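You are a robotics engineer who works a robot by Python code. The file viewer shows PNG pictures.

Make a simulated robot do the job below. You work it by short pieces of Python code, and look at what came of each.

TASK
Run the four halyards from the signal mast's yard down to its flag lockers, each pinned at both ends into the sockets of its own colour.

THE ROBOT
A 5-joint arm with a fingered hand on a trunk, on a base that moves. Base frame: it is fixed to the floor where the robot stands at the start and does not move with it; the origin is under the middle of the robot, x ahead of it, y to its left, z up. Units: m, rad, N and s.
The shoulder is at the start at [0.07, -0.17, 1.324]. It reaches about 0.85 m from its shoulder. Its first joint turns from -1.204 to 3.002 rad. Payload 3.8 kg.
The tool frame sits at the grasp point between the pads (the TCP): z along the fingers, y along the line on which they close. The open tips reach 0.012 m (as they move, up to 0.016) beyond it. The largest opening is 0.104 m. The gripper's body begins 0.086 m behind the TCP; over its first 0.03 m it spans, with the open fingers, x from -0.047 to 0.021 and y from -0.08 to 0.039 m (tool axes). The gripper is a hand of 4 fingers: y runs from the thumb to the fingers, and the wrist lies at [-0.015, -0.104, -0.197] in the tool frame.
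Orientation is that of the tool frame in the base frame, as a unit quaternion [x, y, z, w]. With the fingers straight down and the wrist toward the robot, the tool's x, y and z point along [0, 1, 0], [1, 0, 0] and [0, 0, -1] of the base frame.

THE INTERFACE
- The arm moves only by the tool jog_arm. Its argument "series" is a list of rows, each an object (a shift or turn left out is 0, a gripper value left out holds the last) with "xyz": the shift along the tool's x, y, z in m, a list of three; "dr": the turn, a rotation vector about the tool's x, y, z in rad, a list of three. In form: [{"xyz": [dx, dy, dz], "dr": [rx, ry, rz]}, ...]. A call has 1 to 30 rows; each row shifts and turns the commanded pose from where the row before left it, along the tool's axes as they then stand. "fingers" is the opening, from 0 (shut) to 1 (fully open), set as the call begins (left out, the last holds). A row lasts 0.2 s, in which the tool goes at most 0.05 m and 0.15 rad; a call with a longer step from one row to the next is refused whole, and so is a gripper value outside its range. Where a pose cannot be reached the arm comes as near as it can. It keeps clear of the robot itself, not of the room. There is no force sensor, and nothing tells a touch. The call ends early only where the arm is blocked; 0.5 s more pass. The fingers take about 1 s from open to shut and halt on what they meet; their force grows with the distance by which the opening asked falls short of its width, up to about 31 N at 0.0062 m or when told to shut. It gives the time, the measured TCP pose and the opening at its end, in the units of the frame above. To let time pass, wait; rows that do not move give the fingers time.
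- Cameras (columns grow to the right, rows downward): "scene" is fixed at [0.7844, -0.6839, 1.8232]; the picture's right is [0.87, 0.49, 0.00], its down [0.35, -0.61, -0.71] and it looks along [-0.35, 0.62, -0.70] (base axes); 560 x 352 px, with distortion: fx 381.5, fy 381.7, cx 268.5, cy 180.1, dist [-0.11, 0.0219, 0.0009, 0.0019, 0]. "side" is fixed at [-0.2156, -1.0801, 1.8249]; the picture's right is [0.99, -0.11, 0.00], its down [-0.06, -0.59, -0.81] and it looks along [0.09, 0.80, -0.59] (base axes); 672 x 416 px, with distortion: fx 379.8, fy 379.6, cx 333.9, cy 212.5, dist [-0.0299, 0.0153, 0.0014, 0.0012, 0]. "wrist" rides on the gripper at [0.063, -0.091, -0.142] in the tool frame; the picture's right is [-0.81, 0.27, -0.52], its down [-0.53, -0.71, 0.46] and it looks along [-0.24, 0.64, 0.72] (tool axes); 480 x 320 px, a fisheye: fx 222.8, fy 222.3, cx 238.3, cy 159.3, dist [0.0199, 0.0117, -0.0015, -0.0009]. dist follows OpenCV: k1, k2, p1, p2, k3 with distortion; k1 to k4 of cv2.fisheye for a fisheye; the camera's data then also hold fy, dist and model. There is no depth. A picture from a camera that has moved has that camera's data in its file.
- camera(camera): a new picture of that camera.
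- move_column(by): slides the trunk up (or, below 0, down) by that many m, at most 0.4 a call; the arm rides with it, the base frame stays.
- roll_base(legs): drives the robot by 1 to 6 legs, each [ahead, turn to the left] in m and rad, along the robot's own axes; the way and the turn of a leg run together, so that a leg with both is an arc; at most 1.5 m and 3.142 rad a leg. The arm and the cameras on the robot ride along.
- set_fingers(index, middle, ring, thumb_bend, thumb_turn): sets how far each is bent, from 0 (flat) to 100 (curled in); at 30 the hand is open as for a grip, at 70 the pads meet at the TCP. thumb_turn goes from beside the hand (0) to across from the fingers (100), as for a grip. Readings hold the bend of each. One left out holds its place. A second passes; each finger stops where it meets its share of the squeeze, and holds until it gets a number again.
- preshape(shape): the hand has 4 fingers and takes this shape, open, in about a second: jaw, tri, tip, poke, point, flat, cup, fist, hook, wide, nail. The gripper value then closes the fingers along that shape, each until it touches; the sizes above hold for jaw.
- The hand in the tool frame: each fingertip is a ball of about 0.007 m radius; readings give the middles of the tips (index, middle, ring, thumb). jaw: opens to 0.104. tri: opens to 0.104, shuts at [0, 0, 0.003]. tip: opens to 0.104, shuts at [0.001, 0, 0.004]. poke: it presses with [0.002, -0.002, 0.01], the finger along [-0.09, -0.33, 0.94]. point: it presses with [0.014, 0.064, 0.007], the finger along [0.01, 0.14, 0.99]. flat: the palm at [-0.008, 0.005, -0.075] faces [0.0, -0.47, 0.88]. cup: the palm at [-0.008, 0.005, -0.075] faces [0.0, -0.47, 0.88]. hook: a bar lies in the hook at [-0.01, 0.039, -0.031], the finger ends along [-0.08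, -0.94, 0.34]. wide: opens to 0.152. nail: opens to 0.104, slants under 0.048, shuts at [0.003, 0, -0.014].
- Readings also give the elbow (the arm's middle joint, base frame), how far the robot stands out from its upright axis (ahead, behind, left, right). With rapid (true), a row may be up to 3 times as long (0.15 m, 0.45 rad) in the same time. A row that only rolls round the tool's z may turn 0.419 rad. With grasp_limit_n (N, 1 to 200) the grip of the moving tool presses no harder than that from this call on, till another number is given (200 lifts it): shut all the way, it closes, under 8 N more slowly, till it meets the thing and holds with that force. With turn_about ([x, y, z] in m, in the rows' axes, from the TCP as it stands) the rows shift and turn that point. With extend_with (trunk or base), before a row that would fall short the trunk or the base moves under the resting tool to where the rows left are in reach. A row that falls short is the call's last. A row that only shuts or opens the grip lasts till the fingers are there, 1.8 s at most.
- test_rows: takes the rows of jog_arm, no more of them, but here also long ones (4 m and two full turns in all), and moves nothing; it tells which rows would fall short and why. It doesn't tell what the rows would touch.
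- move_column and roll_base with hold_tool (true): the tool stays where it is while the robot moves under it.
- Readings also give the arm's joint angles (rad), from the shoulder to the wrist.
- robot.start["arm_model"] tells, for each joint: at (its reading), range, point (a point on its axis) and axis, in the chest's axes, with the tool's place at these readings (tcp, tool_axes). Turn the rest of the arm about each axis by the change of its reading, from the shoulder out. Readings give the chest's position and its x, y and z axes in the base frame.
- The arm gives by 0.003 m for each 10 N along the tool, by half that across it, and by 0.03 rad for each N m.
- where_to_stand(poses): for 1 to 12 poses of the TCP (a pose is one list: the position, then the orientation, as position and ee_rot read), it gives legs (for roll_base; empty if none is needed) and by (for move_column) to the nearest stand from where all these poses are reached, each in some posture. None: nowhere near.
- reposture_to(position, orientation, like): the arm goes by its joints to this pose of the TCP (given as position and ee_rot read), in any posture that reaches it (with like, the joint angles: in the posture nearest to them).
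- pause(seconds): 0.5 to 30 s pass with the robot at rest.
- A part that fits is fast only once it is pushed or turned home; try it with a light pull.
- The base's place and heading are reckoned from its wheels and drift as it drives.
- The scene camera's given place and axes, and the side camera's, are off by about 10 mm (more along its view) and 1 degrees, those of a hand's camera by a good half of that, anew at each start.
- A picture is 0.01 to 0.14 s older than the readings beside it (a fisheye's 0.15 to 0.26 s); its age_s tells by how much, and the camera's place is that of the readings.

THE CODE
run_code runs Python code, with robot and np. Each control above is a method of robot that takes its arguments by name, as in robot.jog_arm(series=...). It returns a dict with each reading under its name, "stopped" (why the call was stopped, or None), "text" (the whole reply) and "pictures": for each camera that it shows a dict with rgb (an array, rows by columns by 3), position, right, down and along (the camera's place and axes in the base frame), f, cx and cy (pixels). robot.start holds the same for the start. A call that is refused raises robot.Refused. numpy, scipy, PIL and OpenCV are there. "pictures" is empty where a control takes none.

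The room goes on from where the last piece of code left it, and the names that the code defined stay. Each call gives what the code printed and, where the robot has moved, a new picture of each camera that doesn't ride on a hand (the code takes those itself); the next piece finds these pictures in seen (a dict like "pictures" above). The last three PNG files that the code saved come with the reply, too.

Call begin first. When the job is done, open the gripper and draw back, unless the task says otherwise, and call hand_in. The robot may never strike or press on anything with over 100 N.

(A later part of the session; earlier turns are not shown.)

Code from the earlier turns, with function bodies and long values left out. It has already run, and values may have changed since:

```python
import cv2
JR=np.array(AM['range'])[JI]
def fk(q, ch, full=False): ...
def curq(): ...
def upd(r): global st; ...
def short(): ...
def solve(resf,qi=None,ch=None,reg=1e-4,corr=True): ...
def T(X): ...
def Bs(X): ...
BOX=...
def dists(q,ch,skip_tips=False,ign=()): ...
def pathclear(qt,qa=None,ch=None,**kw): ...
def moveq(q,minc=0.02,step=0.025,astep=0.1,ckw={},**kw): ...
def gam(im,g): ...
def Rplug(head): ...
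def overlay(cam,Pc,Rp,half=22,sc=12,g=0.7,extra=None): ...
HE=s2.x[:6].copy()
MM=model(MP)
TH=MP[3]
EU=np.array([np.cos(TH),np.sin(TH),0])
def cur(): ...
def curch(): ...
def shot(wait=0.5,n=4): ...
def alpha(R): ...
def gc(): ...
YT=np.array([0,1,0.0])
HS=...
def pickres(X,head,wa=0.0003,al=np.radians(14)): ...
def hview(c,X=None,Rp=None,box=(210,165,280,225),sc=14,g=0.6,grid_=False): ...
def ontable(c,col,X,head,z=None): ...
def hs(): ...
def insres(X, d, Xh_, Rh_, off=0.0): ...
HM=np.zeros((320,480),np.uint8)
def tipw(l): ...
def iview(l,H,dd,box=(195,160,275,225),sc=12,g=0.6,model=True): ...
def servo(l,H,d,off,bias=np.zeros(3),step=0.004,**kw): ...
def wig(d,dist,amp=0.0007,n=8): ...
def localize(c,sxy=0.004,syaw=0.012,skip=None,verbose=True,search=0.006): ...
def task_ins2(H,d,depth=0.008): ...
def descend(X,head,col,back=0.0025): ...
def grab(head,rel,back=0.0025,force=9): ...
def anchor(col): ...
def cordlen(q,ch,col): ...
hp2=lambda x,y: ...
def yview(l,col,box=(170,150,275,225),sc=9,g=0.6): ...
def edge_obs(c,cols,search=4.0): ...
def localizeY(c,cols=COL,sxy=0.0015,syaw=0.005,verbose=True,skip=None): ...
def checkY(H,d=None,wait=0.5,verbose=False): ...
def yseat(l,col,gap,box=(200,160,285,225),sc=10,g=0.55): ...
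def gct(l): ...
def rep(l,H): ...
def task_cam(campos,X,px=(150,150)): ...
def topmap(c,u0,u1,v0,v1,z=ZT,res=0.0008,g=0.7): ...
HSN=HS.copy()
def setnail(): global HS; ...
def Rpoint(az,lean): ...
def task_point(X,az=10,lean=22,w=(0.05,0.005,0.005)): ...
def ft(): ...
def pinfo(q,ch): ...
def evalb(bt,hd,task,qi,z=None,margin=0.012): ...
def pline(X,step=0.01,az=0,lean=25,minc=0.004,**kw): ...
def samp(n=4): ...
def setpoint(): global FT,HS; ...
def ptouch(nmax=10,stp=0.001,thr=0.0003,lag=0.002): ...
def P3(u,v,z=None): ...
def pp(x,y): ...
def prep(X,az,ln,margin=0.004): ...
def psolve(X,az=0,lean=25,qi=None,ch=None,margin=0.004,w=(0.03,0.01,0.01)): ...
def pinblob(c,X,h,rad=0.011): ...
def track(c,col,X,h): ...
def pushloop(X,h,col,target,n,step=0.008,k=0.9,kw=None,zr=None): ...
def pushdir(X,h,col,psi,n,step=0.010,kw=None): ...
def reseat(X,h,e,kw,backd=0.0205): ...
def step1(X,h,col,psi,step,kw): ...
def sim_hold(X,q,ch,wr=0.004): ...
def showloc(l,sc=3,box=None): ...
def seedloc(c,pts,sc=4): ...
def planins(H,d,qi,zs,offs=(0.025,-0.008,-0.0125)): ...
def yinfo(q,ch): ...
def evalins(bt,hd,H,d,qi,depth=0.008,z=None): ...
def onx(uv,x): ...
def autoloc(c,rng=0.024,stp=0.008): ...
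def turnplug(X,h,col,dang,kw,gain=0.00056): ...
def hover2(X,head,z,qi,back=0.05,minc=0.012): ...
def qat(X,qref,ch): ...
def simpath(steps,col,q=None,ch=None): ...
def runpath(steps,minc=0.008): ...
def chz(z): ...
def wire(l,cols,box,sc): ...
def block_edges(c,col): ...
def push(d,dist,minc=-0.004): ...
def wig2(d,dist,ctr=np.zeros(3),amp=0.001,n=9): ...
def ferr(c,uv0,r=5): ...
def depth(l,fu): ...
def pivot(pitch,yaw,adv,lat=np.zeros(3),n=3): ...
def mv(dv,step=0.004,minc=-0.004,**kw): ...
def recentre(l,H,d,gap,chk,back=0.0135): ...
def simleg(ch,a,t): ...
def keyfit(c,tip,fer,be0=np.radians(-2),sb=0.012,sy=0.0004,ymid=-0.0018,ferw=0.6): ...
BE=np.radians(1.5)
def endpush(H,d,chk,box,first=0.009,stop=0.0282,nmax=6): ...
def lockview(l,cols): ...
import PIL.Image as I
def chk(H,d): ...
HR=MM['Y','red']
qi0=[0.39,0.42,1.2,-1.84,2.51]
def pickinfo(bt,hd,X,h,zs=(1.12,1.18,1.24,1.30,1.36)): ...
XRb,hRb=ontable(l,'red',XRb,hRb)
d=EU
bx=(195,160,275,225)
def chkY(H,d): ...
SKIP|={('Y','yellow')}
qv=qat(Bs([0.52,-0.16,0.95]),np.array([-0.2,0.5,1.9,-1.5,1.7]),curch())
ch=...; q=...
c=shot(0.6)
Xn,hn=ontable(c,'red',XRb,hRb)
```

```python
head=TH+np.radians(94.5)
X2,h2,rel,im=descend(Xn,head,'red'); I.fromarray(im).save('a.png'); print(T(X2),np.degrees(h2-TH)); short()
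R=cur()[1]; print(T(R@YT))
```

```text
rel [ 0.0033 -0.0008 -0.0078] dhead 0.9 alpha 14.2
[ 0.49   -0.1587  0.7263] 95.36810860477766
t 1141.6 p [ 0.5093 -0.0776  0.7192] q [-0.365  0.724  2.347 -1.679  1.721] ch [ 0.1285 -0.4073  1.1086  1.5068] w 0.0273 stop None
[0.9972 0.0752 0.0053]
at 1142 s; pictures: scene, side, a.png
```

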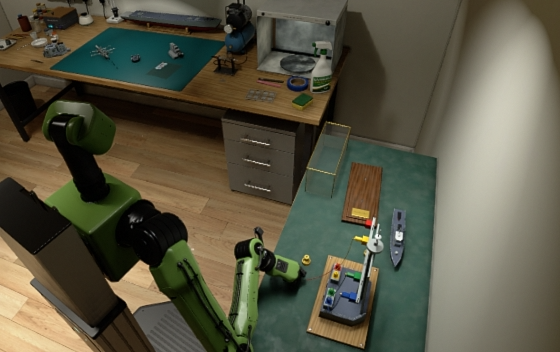

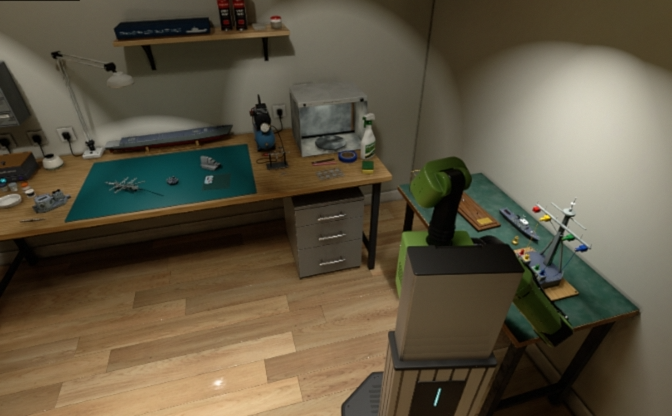

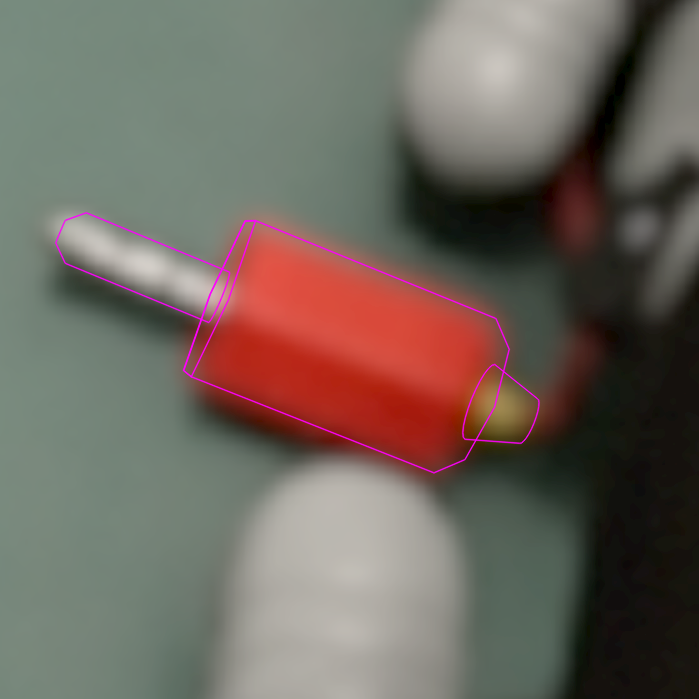

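```python
head=TH+np.radians(95.0)
c0,ca,cb=grab(head,rel,back=0.0025)
I.fromarray(np.hstack([cv2.resize(hview(x),None,fx=0.6,fy=0.6) for x in (c0,ca,cb)])).save('a.png')
I.fromarray(hview(cb,box=(205,165,280,225))).save('b.png'); short()
```

```text
0 0.7303 0.729 0.0002 | 1 0.729 0.7286 0.0008 | 2 0.7287 0.7284 0.0016 | 
[ 0.5083 -0.0765  0.7288] [ 0.5092 -0.0769  0.7284]
w 0.009 [0.0039, 0.0095, -0.014] [0.0038, -0.0149, -0.0156]
w 0.0077 [0.0038, 0.0101, -0.0139] [0.0028, -0.0128, -0.0155]
w 0.0056 [0.0029, 0.0093, -0.0129] [0.0033, -0.0125, -0.0146]
t 1148.2 p [ 0.5074 -0.0764  0.7257] q [-0.365  0.733  2.367 -1.686  1.726] ch [ 0.1285 -0.4074  1.1086  1.5068] w 0.0056 stop None
at 1148 s; pictures: scene, side, a.png, b.png
```

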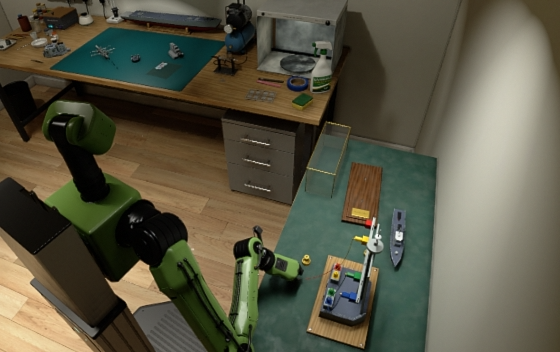

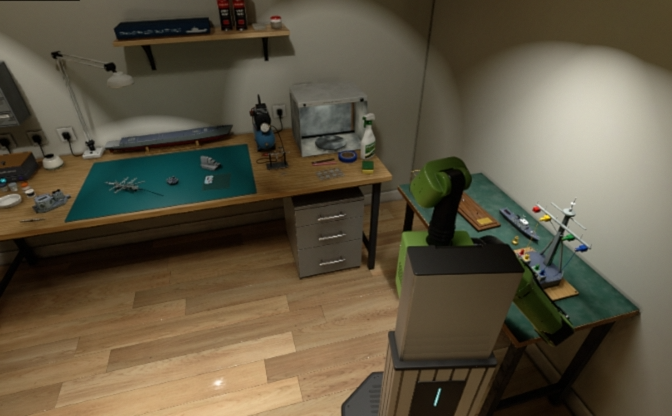

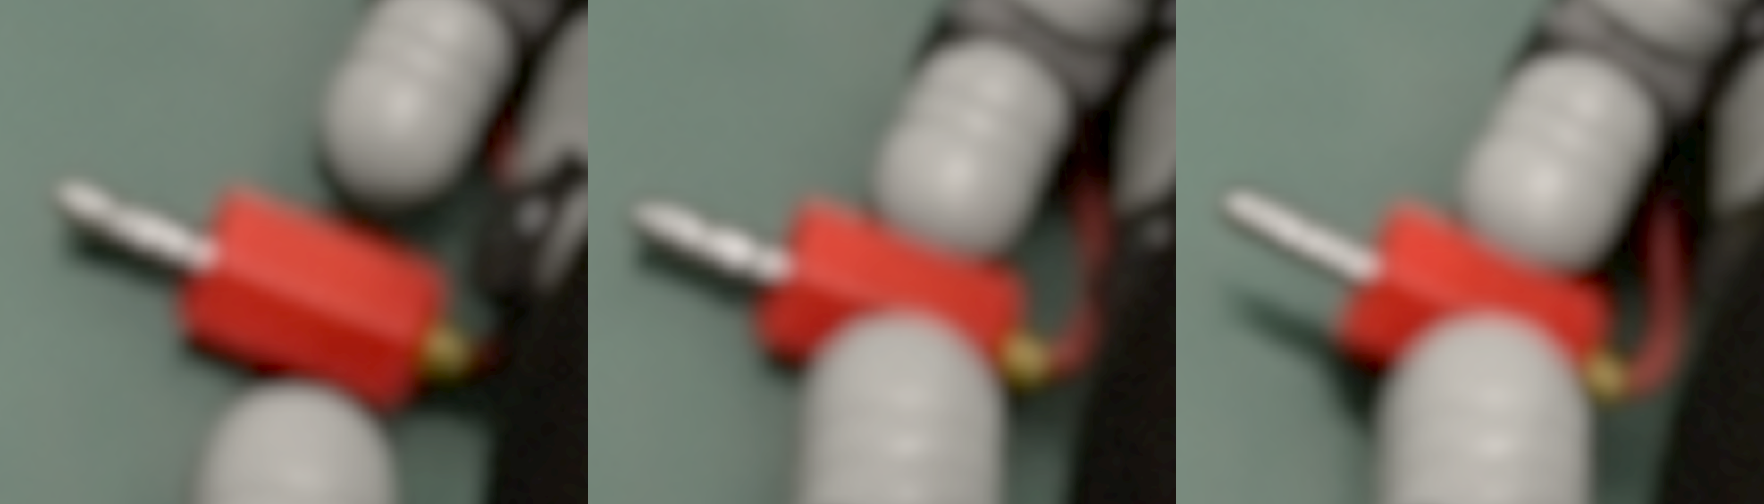

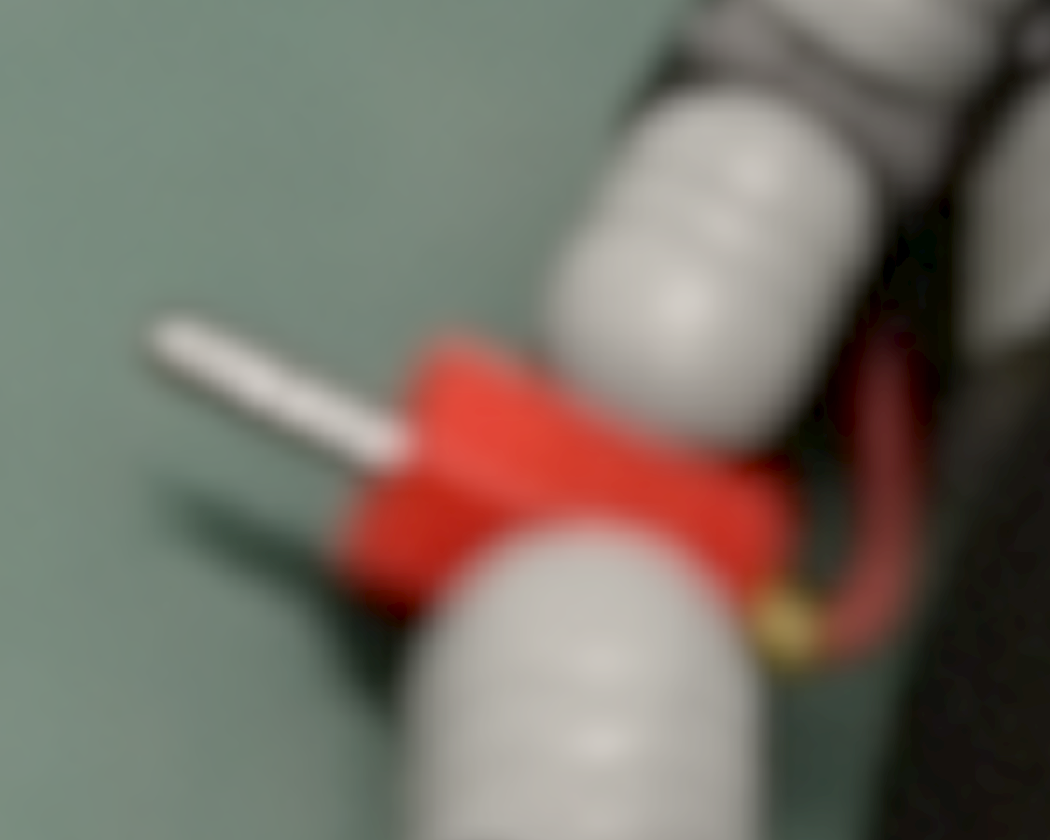

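```python
pickres.__defaults__=(0.0003,np.radians(14))
Xh,Rh=keyfit(cb,hp2(166,340),hp2(783,626),be0=BE,ymid=-0.0017)
H=MM['Y','red']; d=EU
ZI=1.42
qf,res=solve(insres(H,d,Xh,Rh,0.035),qi=[0.55,0.5,1.0,-1.9,2.6],ch=chz(ZI)); print(qf,np.abs(res).max())
for off in (0.035,0.0,-0.009):
    q_,res=solve(insres(H,d,Xh,Rh,off),qi=qf,ch=chz(ZI)); yinfo(q_,chz(ZI)); print(cordlen(q_,chz(ZI),'red'))
qc=curq()
qa=qat(Bs([0.515,-0.16,0.80]),qc+0.2*(qf-qc),chz(1.20))
qb=qat(Bs([0.555,-0.125,0.825]),qc+0.6*(qf-qc),chz(1.31))
STEPS=[('z',1.20),('q',qa),('z',1.31),('q',qb),('z',ZI),('q',qf)]
simpath(STEPS,'red'); print(qc)
```

```text
centre [ 0.0044 -0.0017 -0.009 ] al,be [12.7732  1.5106] L 0.0008 tip [ 0.0268 -0.001  -0.004 ] res [ 0.   0.  -0.1 -0.1  0.   0.   0.4]
[ 0.5252  0.4606  1.0379 -1.9121  2.6764] 1.4604748358415174e-08
  q [ 0.53  0.46  1.04 -1.91  2.68] z 1.42 y [ 0.03 -0.98 -0.2 ] z [ 0.22  0.2  -0.95] []
0.15595071626774532
  q [ 0.6   0.5   0.87 -1.81  2.63] z 1.42 y [ 0.03 -0.98 -0.21] z [ 0.22  0.21 -0.95] [(3, 'p_yyellow', 0.006)]
0.15427834616999636
  q [ 0.63  0.51  0.83 -1.78  2.61] z 1.42 y [ 0.03 -0.98 -0.21] z [ 0.22  0.21 -0.95] [(3, 'p_yyellow', 0.006)]
0.15512702538497625
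z 1.2 end [ 0.488 -0.16   0.831] zmin 0.74 cord 0.178 (np.float64(0.0111), 4, 'table')
q [-0.29  0.67  2.21 -1.73  1.92] end [ 0.515 -0.16   0.8  ] zmin 0.8 cord 0.157 (np.float64(0.0515), 1, 'brass1')
z 1.31 end [ 0.515 -0.16   0.91 ] zmin 0.8 cord 0.159 (np.float64(0.0515), 1, 'brass1')
q [ 0.02  0.48  1.68 -1.78  2.29] end [ 0.555 -0.125  0.825] zmin 0.825 cord 0.159 (np.float64(0.0436), 3, 'p_lyellow')
z 1.42 end [ 0.555 -0.125  0.935] zmin 0.825 cord 0.145 (np.float64(0.0436), 3, 'p_lyellow')
q [ 0.53  0.46  1.04 -1.91  2.68] end [ 0.624 -0.071  0.964] zmin 0.935 cord 0.156 (np.float64(0.0217), 3, 'p_yyellow')
[-0.365  0.733  2.367 -1.686  1.726]
at 1148 s; pictures: none, as the robot has not moved
```

```python
runpath(STEPS); short()
BUSY={'red'}
c=shot(0.7); l=localizeY(c,sxy=0.003,verbose=True); t_,d_=tipw(l); print((T(t_-H)*1000).round(1),T(d_).round(3))
I.fromarray(showloc(l,3)).save('a.png'); I.fromarray(hview(c,box=(205,165,280,225))).save('b.png')
```

```text
w 0.0056 [0.0029, 0.0093, -0.0129] [0.0033, -0.0125, -0.0146]
w 0.0056 [0.0029, 0.0093, -0.0129] [0.0033, -0.0125, -0.0146]
w 0.0056 [0.0029, 0.0093, -0.0129] [0.0033, -0.0125, -0.0146]
w 0.0055 [0.0056, 0.0089, -0.0129] [0.0033, -0.0125, -0.0146]
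w 0.0055 [0.0056, 0.0089, -0.0129] [0.0033, -0.0125, -0.0146]
w 0.0051 [0.0056, 0.0089, -0.0129] [0.0033, -0.0125, -0.0146]
t 1160.3 p [0.6288 0.034  0.95  ] q [ 0.522  0.463  1.044 -1.916  2.686] ch [ 0.1285 -0.4069  1.4222  1.5068] w 0.0051 stop None
locY [ 0.0009 -0.0004 -0.002  -0.0008 -0.0013 -0.0002 -0.4352  0.    ] sd [0.0005 0.0003 0.0004] S0:0.3 S2:0.8 r0:0.7 r0:1.8 r0:1.8 r0:0.3 r0:0.4 r0:0.2 r0:0.4 r0:-0.3 y0:-0.1 y0:-0.1 y0:-0.2 y0:-0.3 y0:-0.1 y0:0.1 g0:0.1 g0:0.1 g0:0.1 g0:-0.1 g0:-0.1 g0:-0.0 b0:-0.1 b0:-0.3 b0:-0.3 b0:-0.2 b0:-0.2 b0:-0.2
[-34.6  -1.5  -0.6] [ 1.    -0.007  0.004]
at 1161 s; pictures: scene, side, a.png, b.png
```

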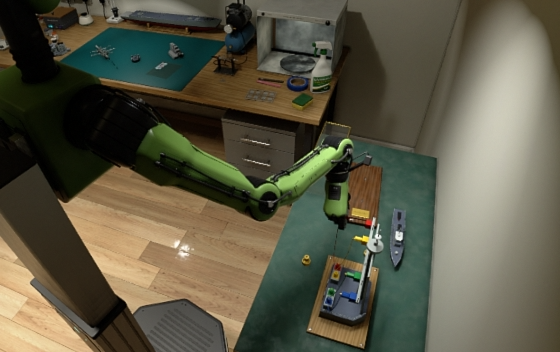

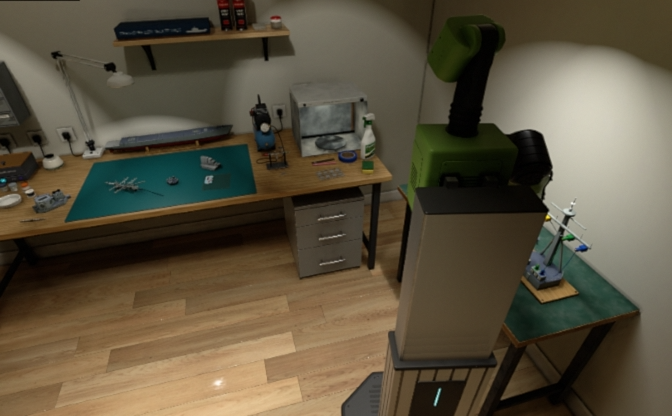

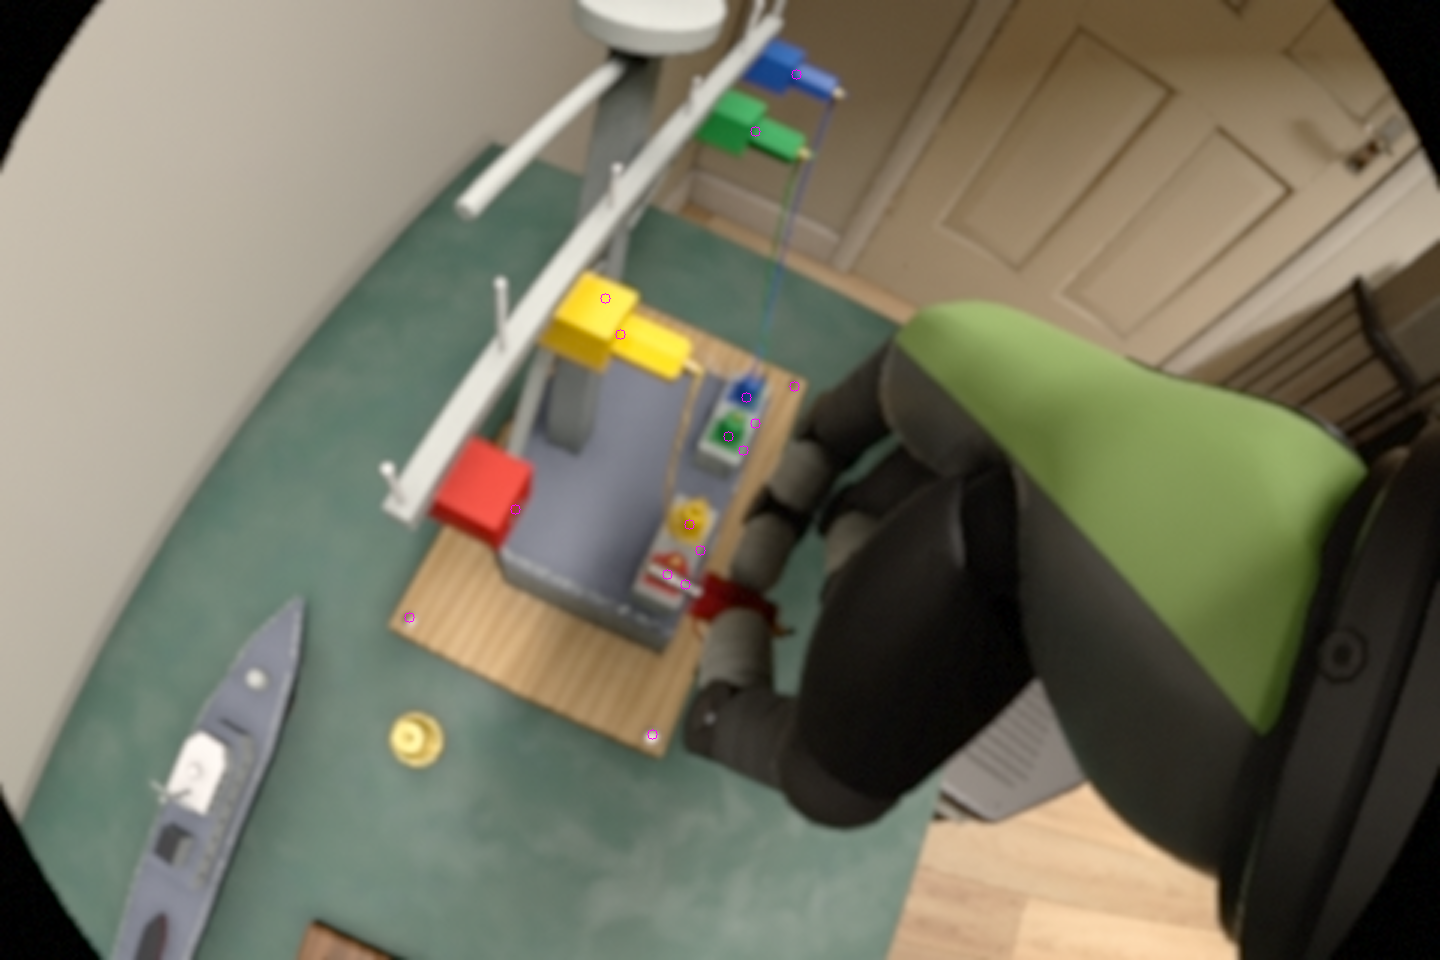

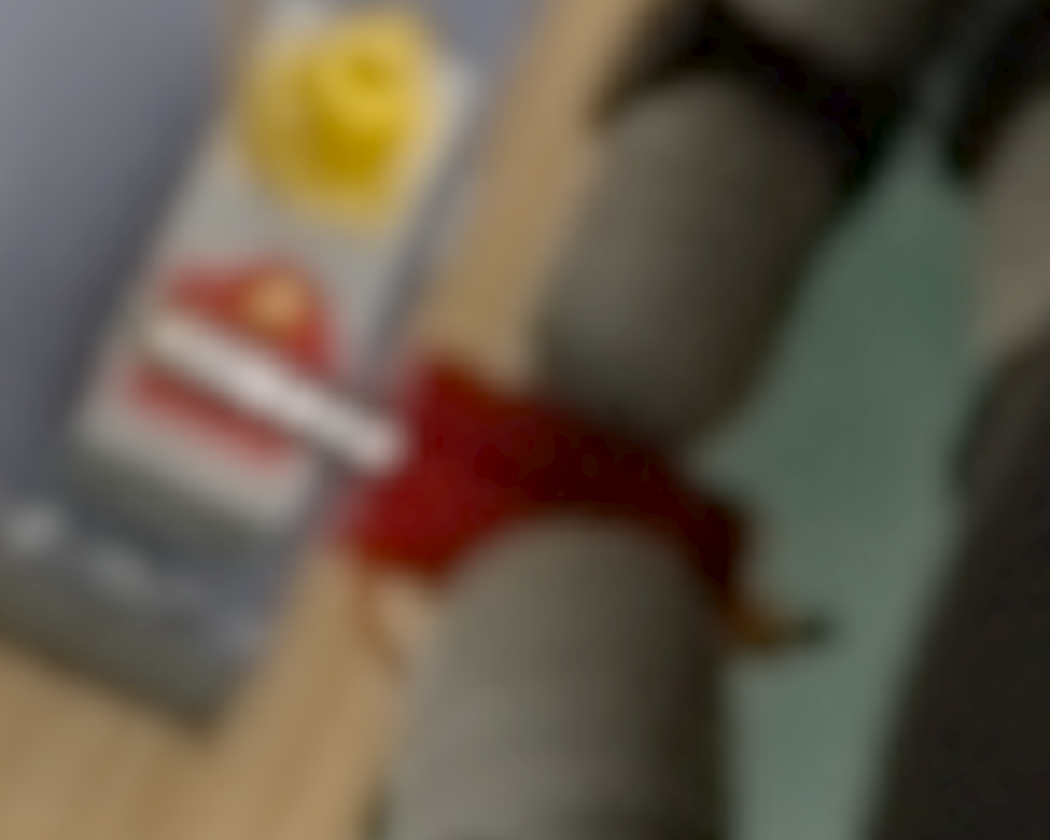

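```python
Xh,Rh=keyfit(c,hp2(160,336),hp2(760,624),be0=BE,ymid=-0.0017)
l=checkY(H)
servo(l,H,d,0.014,step=0.007,minc=0.003); l=checkY(H,verbose=True); hs()
I.fromarray(hview(l,box=(205,165,280,225))).save('b.png'); I.fromarray(iview(l,H,d,box=(175,150,275,225),sc=10)).save('a.png')
I.fromarray(cv2.resize(gam(l['rgb'],0.7)[60:260,130:330],None,fx=5,fy=5,interpolation=cv2.INTER_CUBIC)).save('c.png')
```

```text
centre [ 0.0047 -0.0017 -0.0085] al,be [11.2568  1.503 ] L 0.0002 tip [ 0.0273 -0.0011 -0.0041] res [ 0.   0.  -0.  -0.   0.   0.   0.1]
tip-hole mm [-34.3  -1.4  -0.3] dir [ 0.999 -0.012  0.03 ] n (2, 26) w 0.0051
locY [-0.0004 -0.0008 -0.0026  0.     -0.0011 -0.0007 -0.4137  0.    ] sd [0.0005 0.0002 0.0005] S2:0.6 r0:-0.1 r0:-0.1 r0:0.1 r0:0.0 r0:0.1 r0:0.1 r0:0.4 r0:-0.3 y0:0.2 y0:0.2 y0:0.2 y0:-0.0 y0:0.0 y0:0.0 g0:0.1 g0:0.1 g0:0.0 g0:-0.0 g0:-0.1 g0:-0.0 b0:-0.1 b0:-0.2 b0:-0.2 b0:-0.1 b0:-0.1 b0:-0.0
tip-hole mm [-14.4  -0.2  -0.3] dir [1.    0.002 0.   ] n (1, 26) w 0.0051
w 0.0051 [0.0056, 0.0089, -0.0129] [0.0033, -0.0125, -0.0146]
at 1163 s; pictures: scene, side, b.png, a.png, c.png
```

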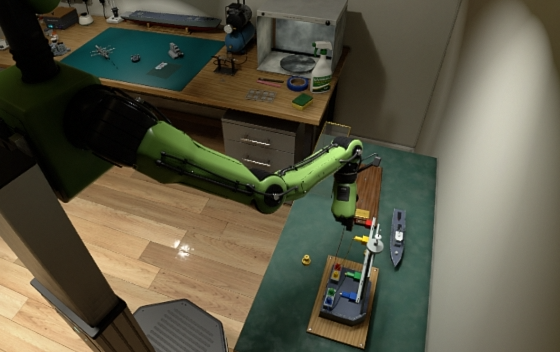

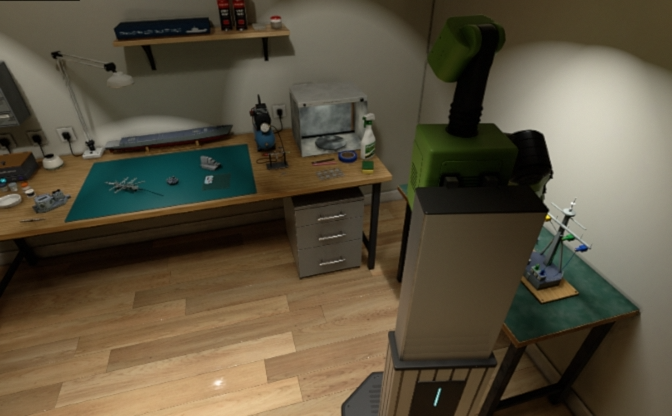

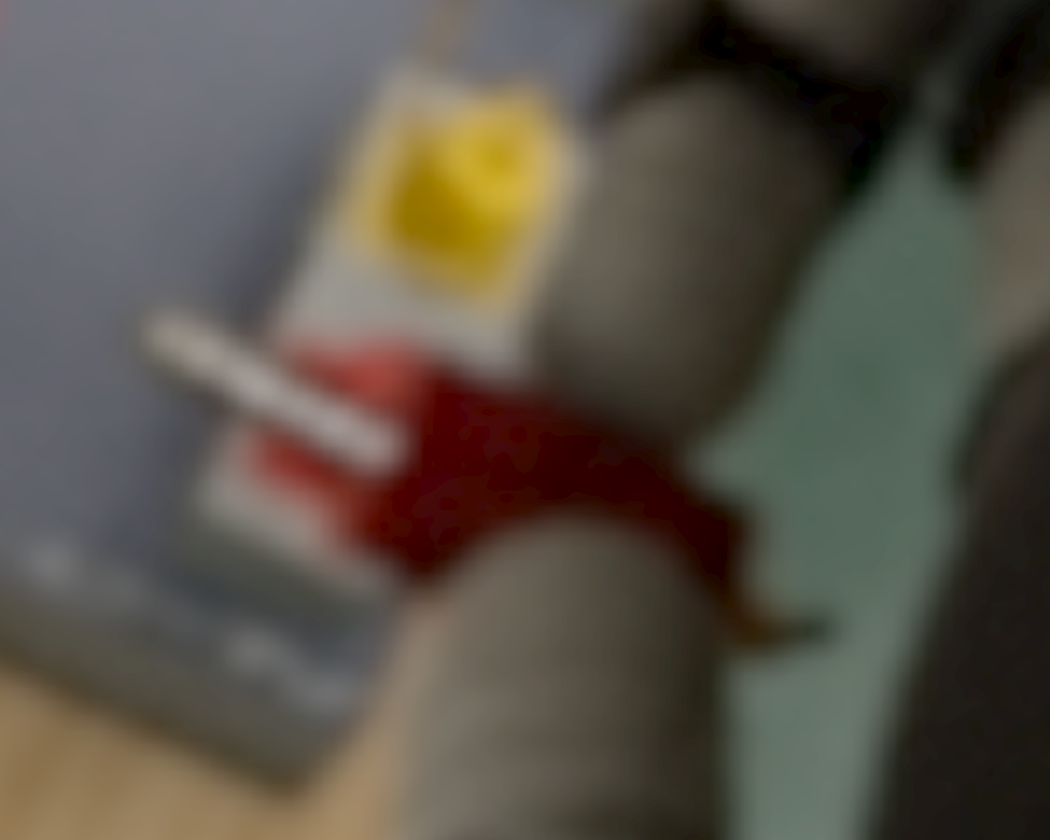

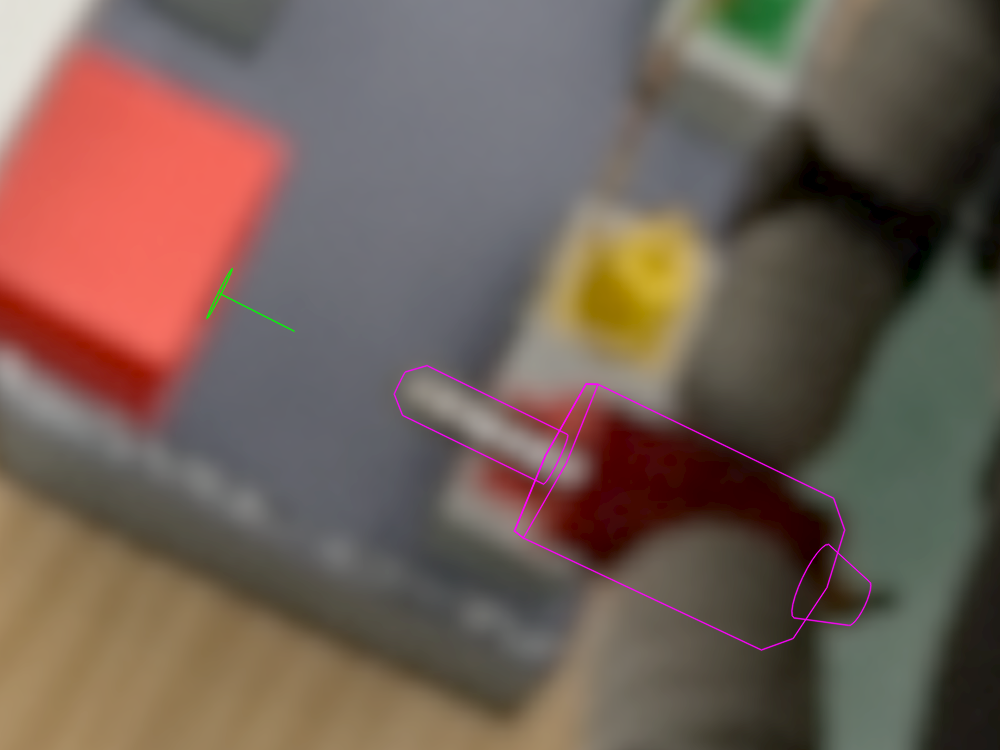

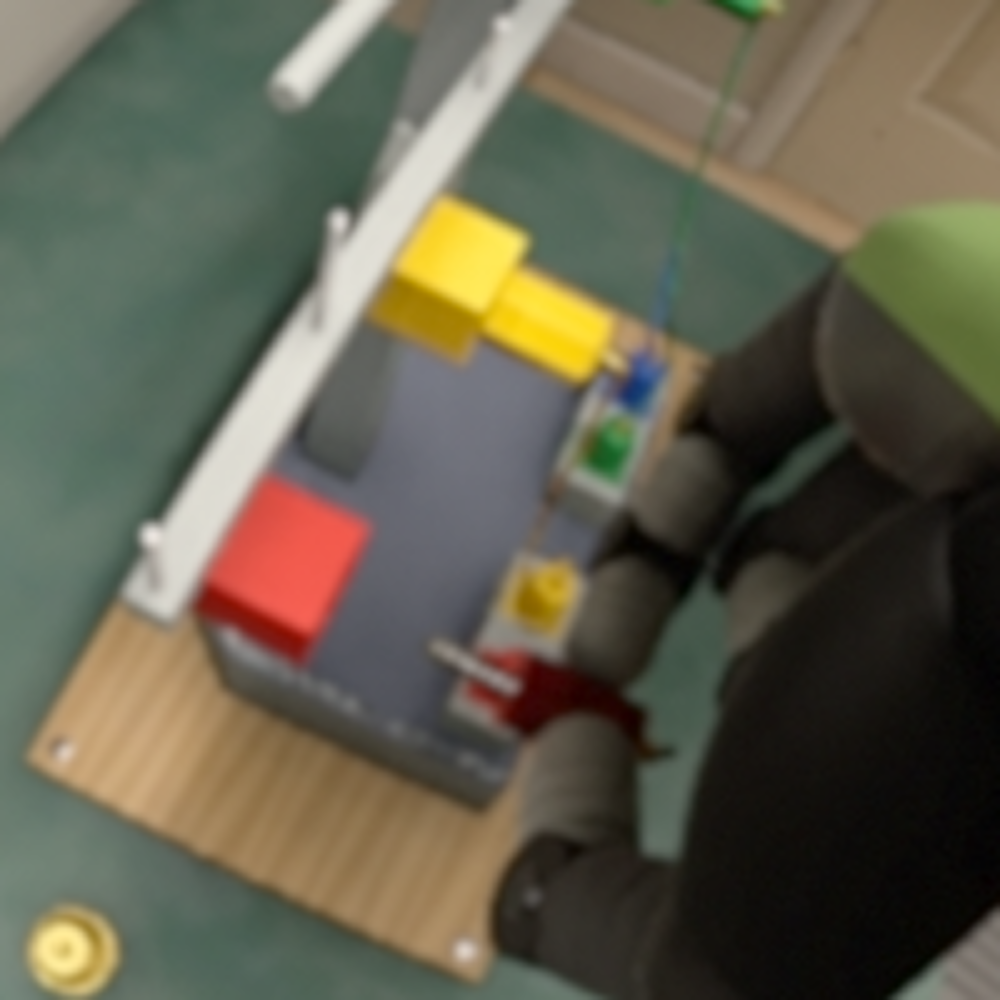

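```python
servo(l,H,d,0.006,minc=0.002); l=checkY(H)
servo(l,H,d,0.002,minc=0.002); l=checkY(H,verbose=True)
for i in range(2):
    t_,_=tipw(l); e=T(t_-H)
    if np.hypot(*e[1:])<0.0005: break
    servo(l,H,d,0.002,minc=0.002); l=checkY(H)
I.fromarray(iview(l,H,d,box=(185,150,275,225),sc=11)).save('a.png')
I.fromarray(cv2.resize(gam(l['rgb'],0.7)[60:260,130:330],None,fx=5,fy=5,interpolation=cv2.INTER_CUBIC)).save('c.png'); yinfo(curq(),curch())
```

```text
tip-hole mm [-5.   0.1 -0.3] dir [ 1.     0.002 -0.002] n (1, 26) w 0.0051
locY [ 0.001  -0.0015  0.      0.0001  0.0004 -0.001  -0.4576  0.    ] sd [0.0004 0.0002 0.0004] S2:0.2 S3:0.9 r0:-0.1 r0:-0.1 r0:-0.1 r0:0.0 r0:-0.0 r0:-0.1 r0:0.1 r0:-0.0 y0:0.2 y0:0.2 y0:0.1 y0:0.1 y0:0.0 y0:0.1 g0:0.2 g0:0.2 g0:0.2 g0:0.2 g0:-0.0 g0:-0.0 b0:-0.0 b0:-0.2 b0:-0.2 b0:-0.0 b0:-0.2 b0:-0.2
tip-hole mm [-2.4 -0.5 -0.3] dir [ 1.     0.003 -0.002] n (2, 26) w 0.0051
tip-hole mm [-2.  -0.2  0.6] dir [ 1.    -0.007  0.005] n (2, 26) w 0.0051
tip-hole mm [-1.5  0.3 -0.5] dir [ 1.     0.003 -0.003] n (2, 26) w 0.0051
  q [ 0.63  0.5   0.84 -1.82  2.6 ] z 1.42 y [ 0.03 -0.98 -0.19] z [ 0.19  0.19 -0.96] [(3, 'p_yyellow', 0.011)]
at 1168 s; pictures: scene, side, a.png, c.png
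```

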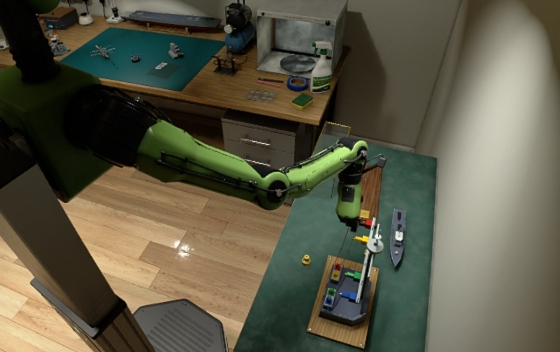

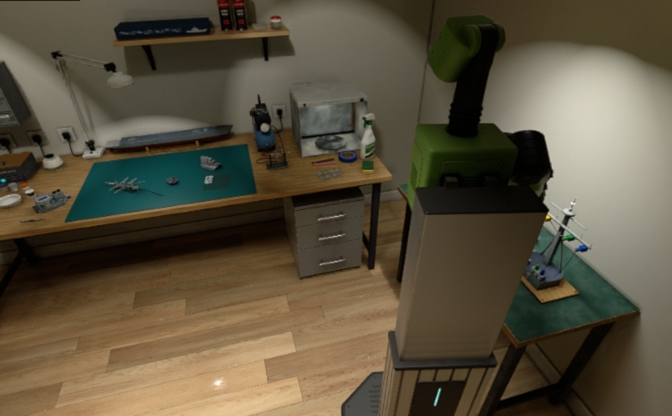

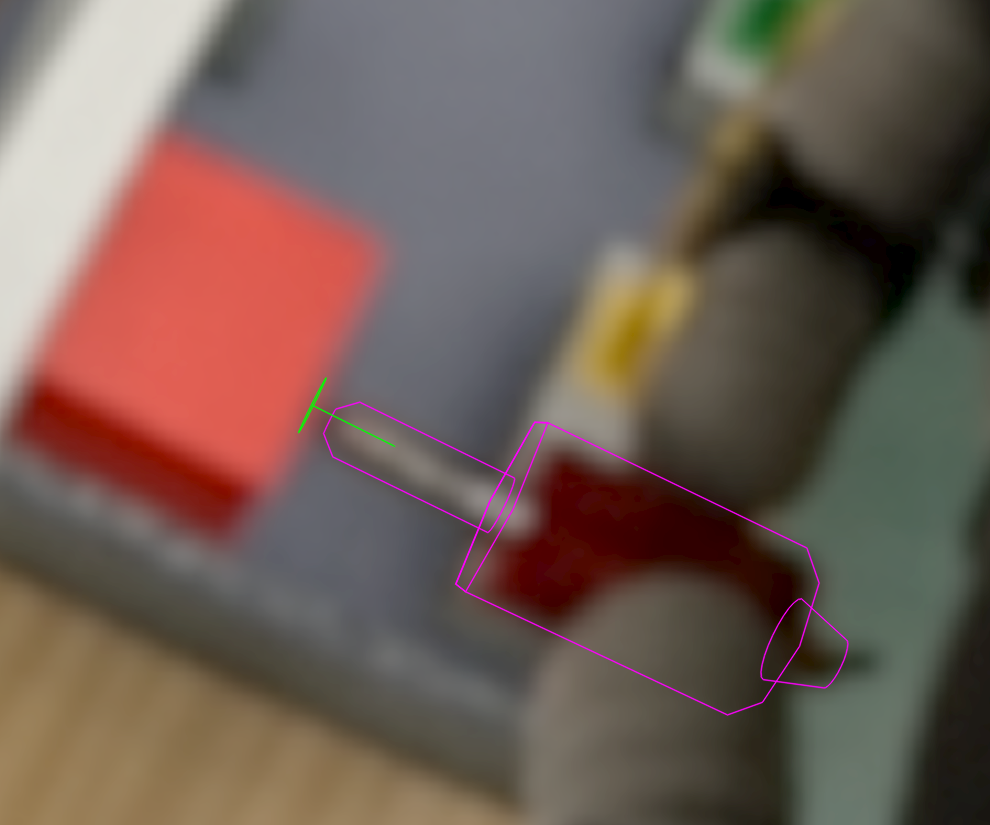

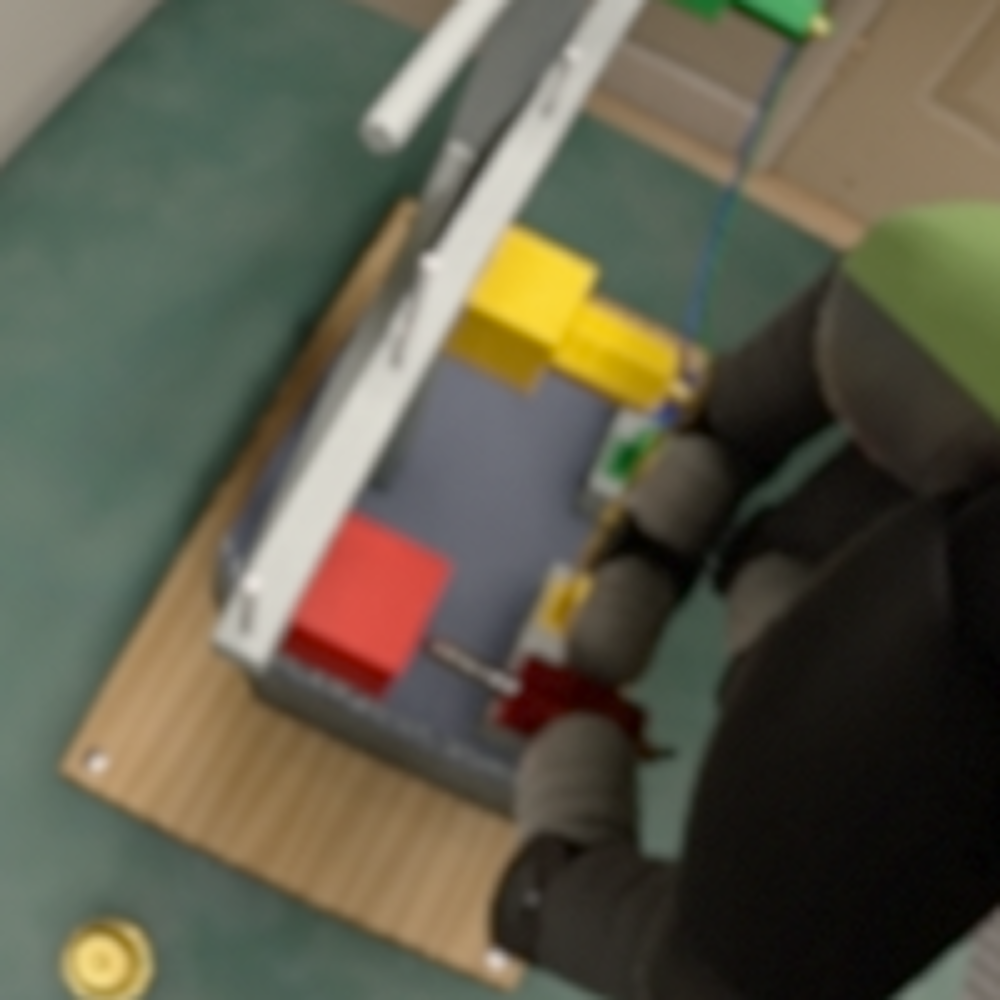

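```python
servo(l,H,d,-0.0026,step=0.002,minc=0); l=checkY(H); ims=[iview(l,H,d,box=bx,sc=8)]
servo(l,H,d,-0.0048,step=0.002,minc=-0.002); l=checkY(H); ims.append(iview(l,H,d,box=bx,sc=8))
I.fromarray(np.hstack(ims)).save('a.png')
```

```text
tip-hole mm [0.7 0.4 0.2] dir [1.    0.005 0.003] n (2, 25) w 0.0054
tip-hole mm [ 4.  -0.1  0.1] dir [1.    0.    0.004] n (2, 25) w 0.0056
at 1170 s; pictures: scene, side, a.png
```

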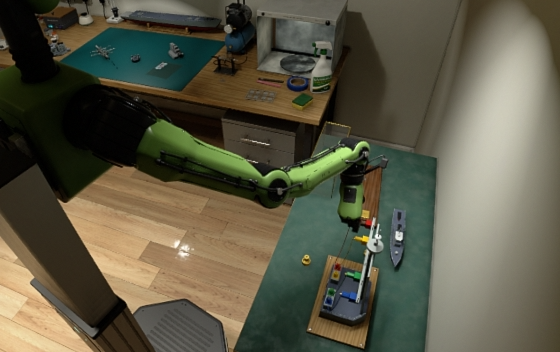

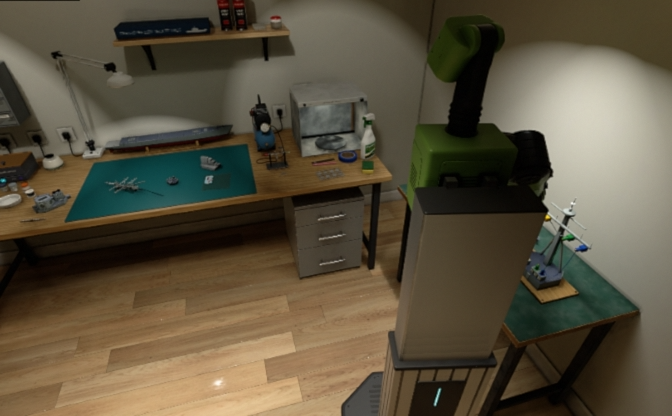

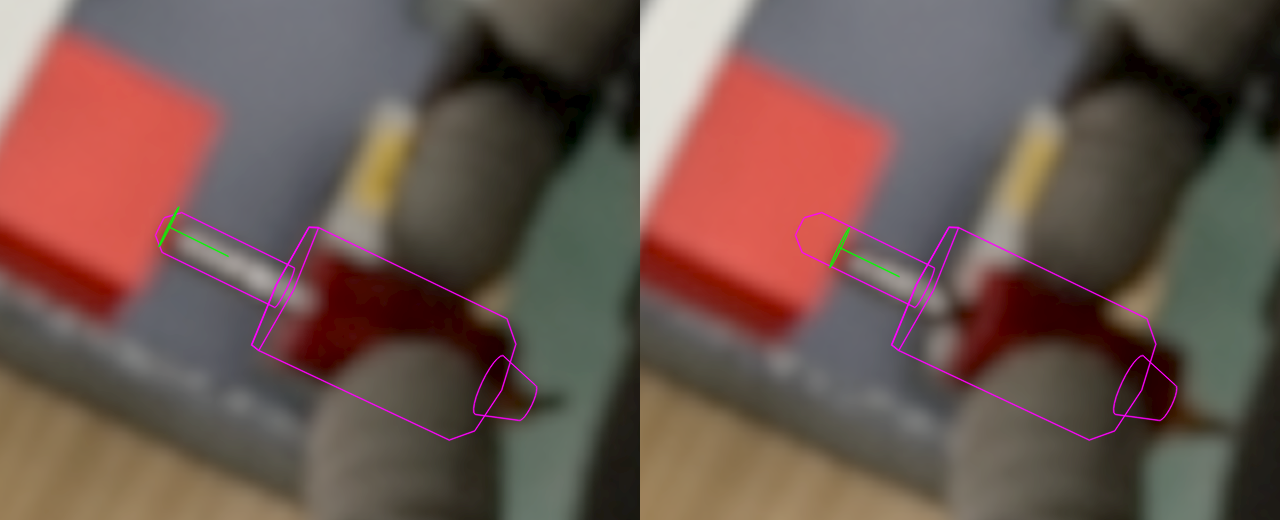

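```python
mv(-d*0.009,step=0.003); l=checkY(H,verbose=True); hs()
I.fromarray(hview(l,box=(205,165,280,225))).save('b.png'); I.fromarray(iview(l,H,d,box=(185,150,280,225),sc=11)).save('a.png')
print(HE if 'HE' in globals() else None, HM, HS, HSN)
```

```text
locY [ 0.0006 -0.0007 -0.0014  0.0006 -0.0012 -0.0012 -0.4643  0.    ] sd [0.0004 0.0002 0.0004] S2:0.3 S3:0.6 r0:0.0 r0:-0.1 r0:-0.2 r0:0.0 r0:-0.0 r0:-0.1 r0:0.1 r0:-0.1 y0:0.1 y0:0.2 y0:0.2 y0:0.1 y0:0.0 y0:-0.0 g0:0.2 g0:0.2 g0:0.2 g0:0.2 g0:-0.0 g0:-0.0 b0:0.0 b0:-0.2 b0:-0.2 b0:0.0 b0:-0.2 b0:-0.2
tip-hole mm [-1.9 -0.6  0.3] dir [ 1.    -0.004 -0.001] n (2, 26) w 0.0043
w 0.0043 [0.0042, 0.0087, -0.0127] [0.0045, -0.0141, -0.0139]
[-0.003  -0.0115  0.0001 -0.0002  0.0083  0.0042] [[1 1 1 ... 1 1 1]
 [1 1 1 ... 1 1 1]
 [1 1 1 ... 1 1 1]
 ...
 [1 1 1 ... 1 1 1]
 [1 1 1 ... 1 1 1]
 [1 1 1 ... 1 1 1]] [[ 0.0024  0.012  -0.0148  0.007 ]
 [ 0.0024 -0.012  -0.0148  0.007 ]
 [ 0.003   0.026  -0.016   0.008 ]
 [ 0.008   0.035  -0.037   0.01  ]
 [ 0.002  -0.036  -0.016   0.009 ]
 [ 0.01    0.031  -0.06    0.012 ]
 [-0.01    0.018  -0.029   0.01  ]
 [-0.029   0.018  -0.032   0.01  ]
 [-0.033   0.015  -0.062   0.015 ]
 [-0.012   0.     -0.09    0.036 ]
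 [-0.012  -0.03   -0.12    0.038 ]
 [ 0.     -0.042  -0.045   0.014 ]
 [ 0.     -0.04   -0.07    0.02  ]
 [-0.015  -0.065  -0.145   0.045 ]
 [-0.015  -0.104  -0.197   0.055 ]
 [ 0.062  -0.083  -0.138   0.024 ]
 [ 0.06   -0.095  -0.16    0.024 ]] [[ 0.0024  0.012  -0.0148  0.007 ]
 [ 0.0024 -0.012  -0.0148  0.007 ]
 [ 0.003   0.026  -0.016   0.008 ]
 [ 0.008   0.035  -0.037   0.01  ]
 [ 0.002  -0.036  -0.016   0.009 ]
 [ 0.01    0.031  -0.06    0.012 ]
 [-0.01    0.018  -0.029   0.01  ]
 [-0.029   0.018  -0.032   0.01  ]
 [-0.033   0.015  -0.062   0.015 ]
 [-0.012   0.     -0.09    0.036 ]
 [-0.012  -0.03   -0.12    0.038 ]
 [ 0.     -0.042  -0.045   0.014 ]
 [ 0.     -0.04   -0.07    0.02  ]
 [-0.015  -0.065  -0.145   0.045 ]
 [-0.015  -0.104  -0.197   0.055 ]
 [ 0.062  -0.083  -0.138   0.024 ]
 [ 0.06   -0.095  -0.16    0.024 ]]
at 1172 s; pictures: scene, side, b.png, a.png
```

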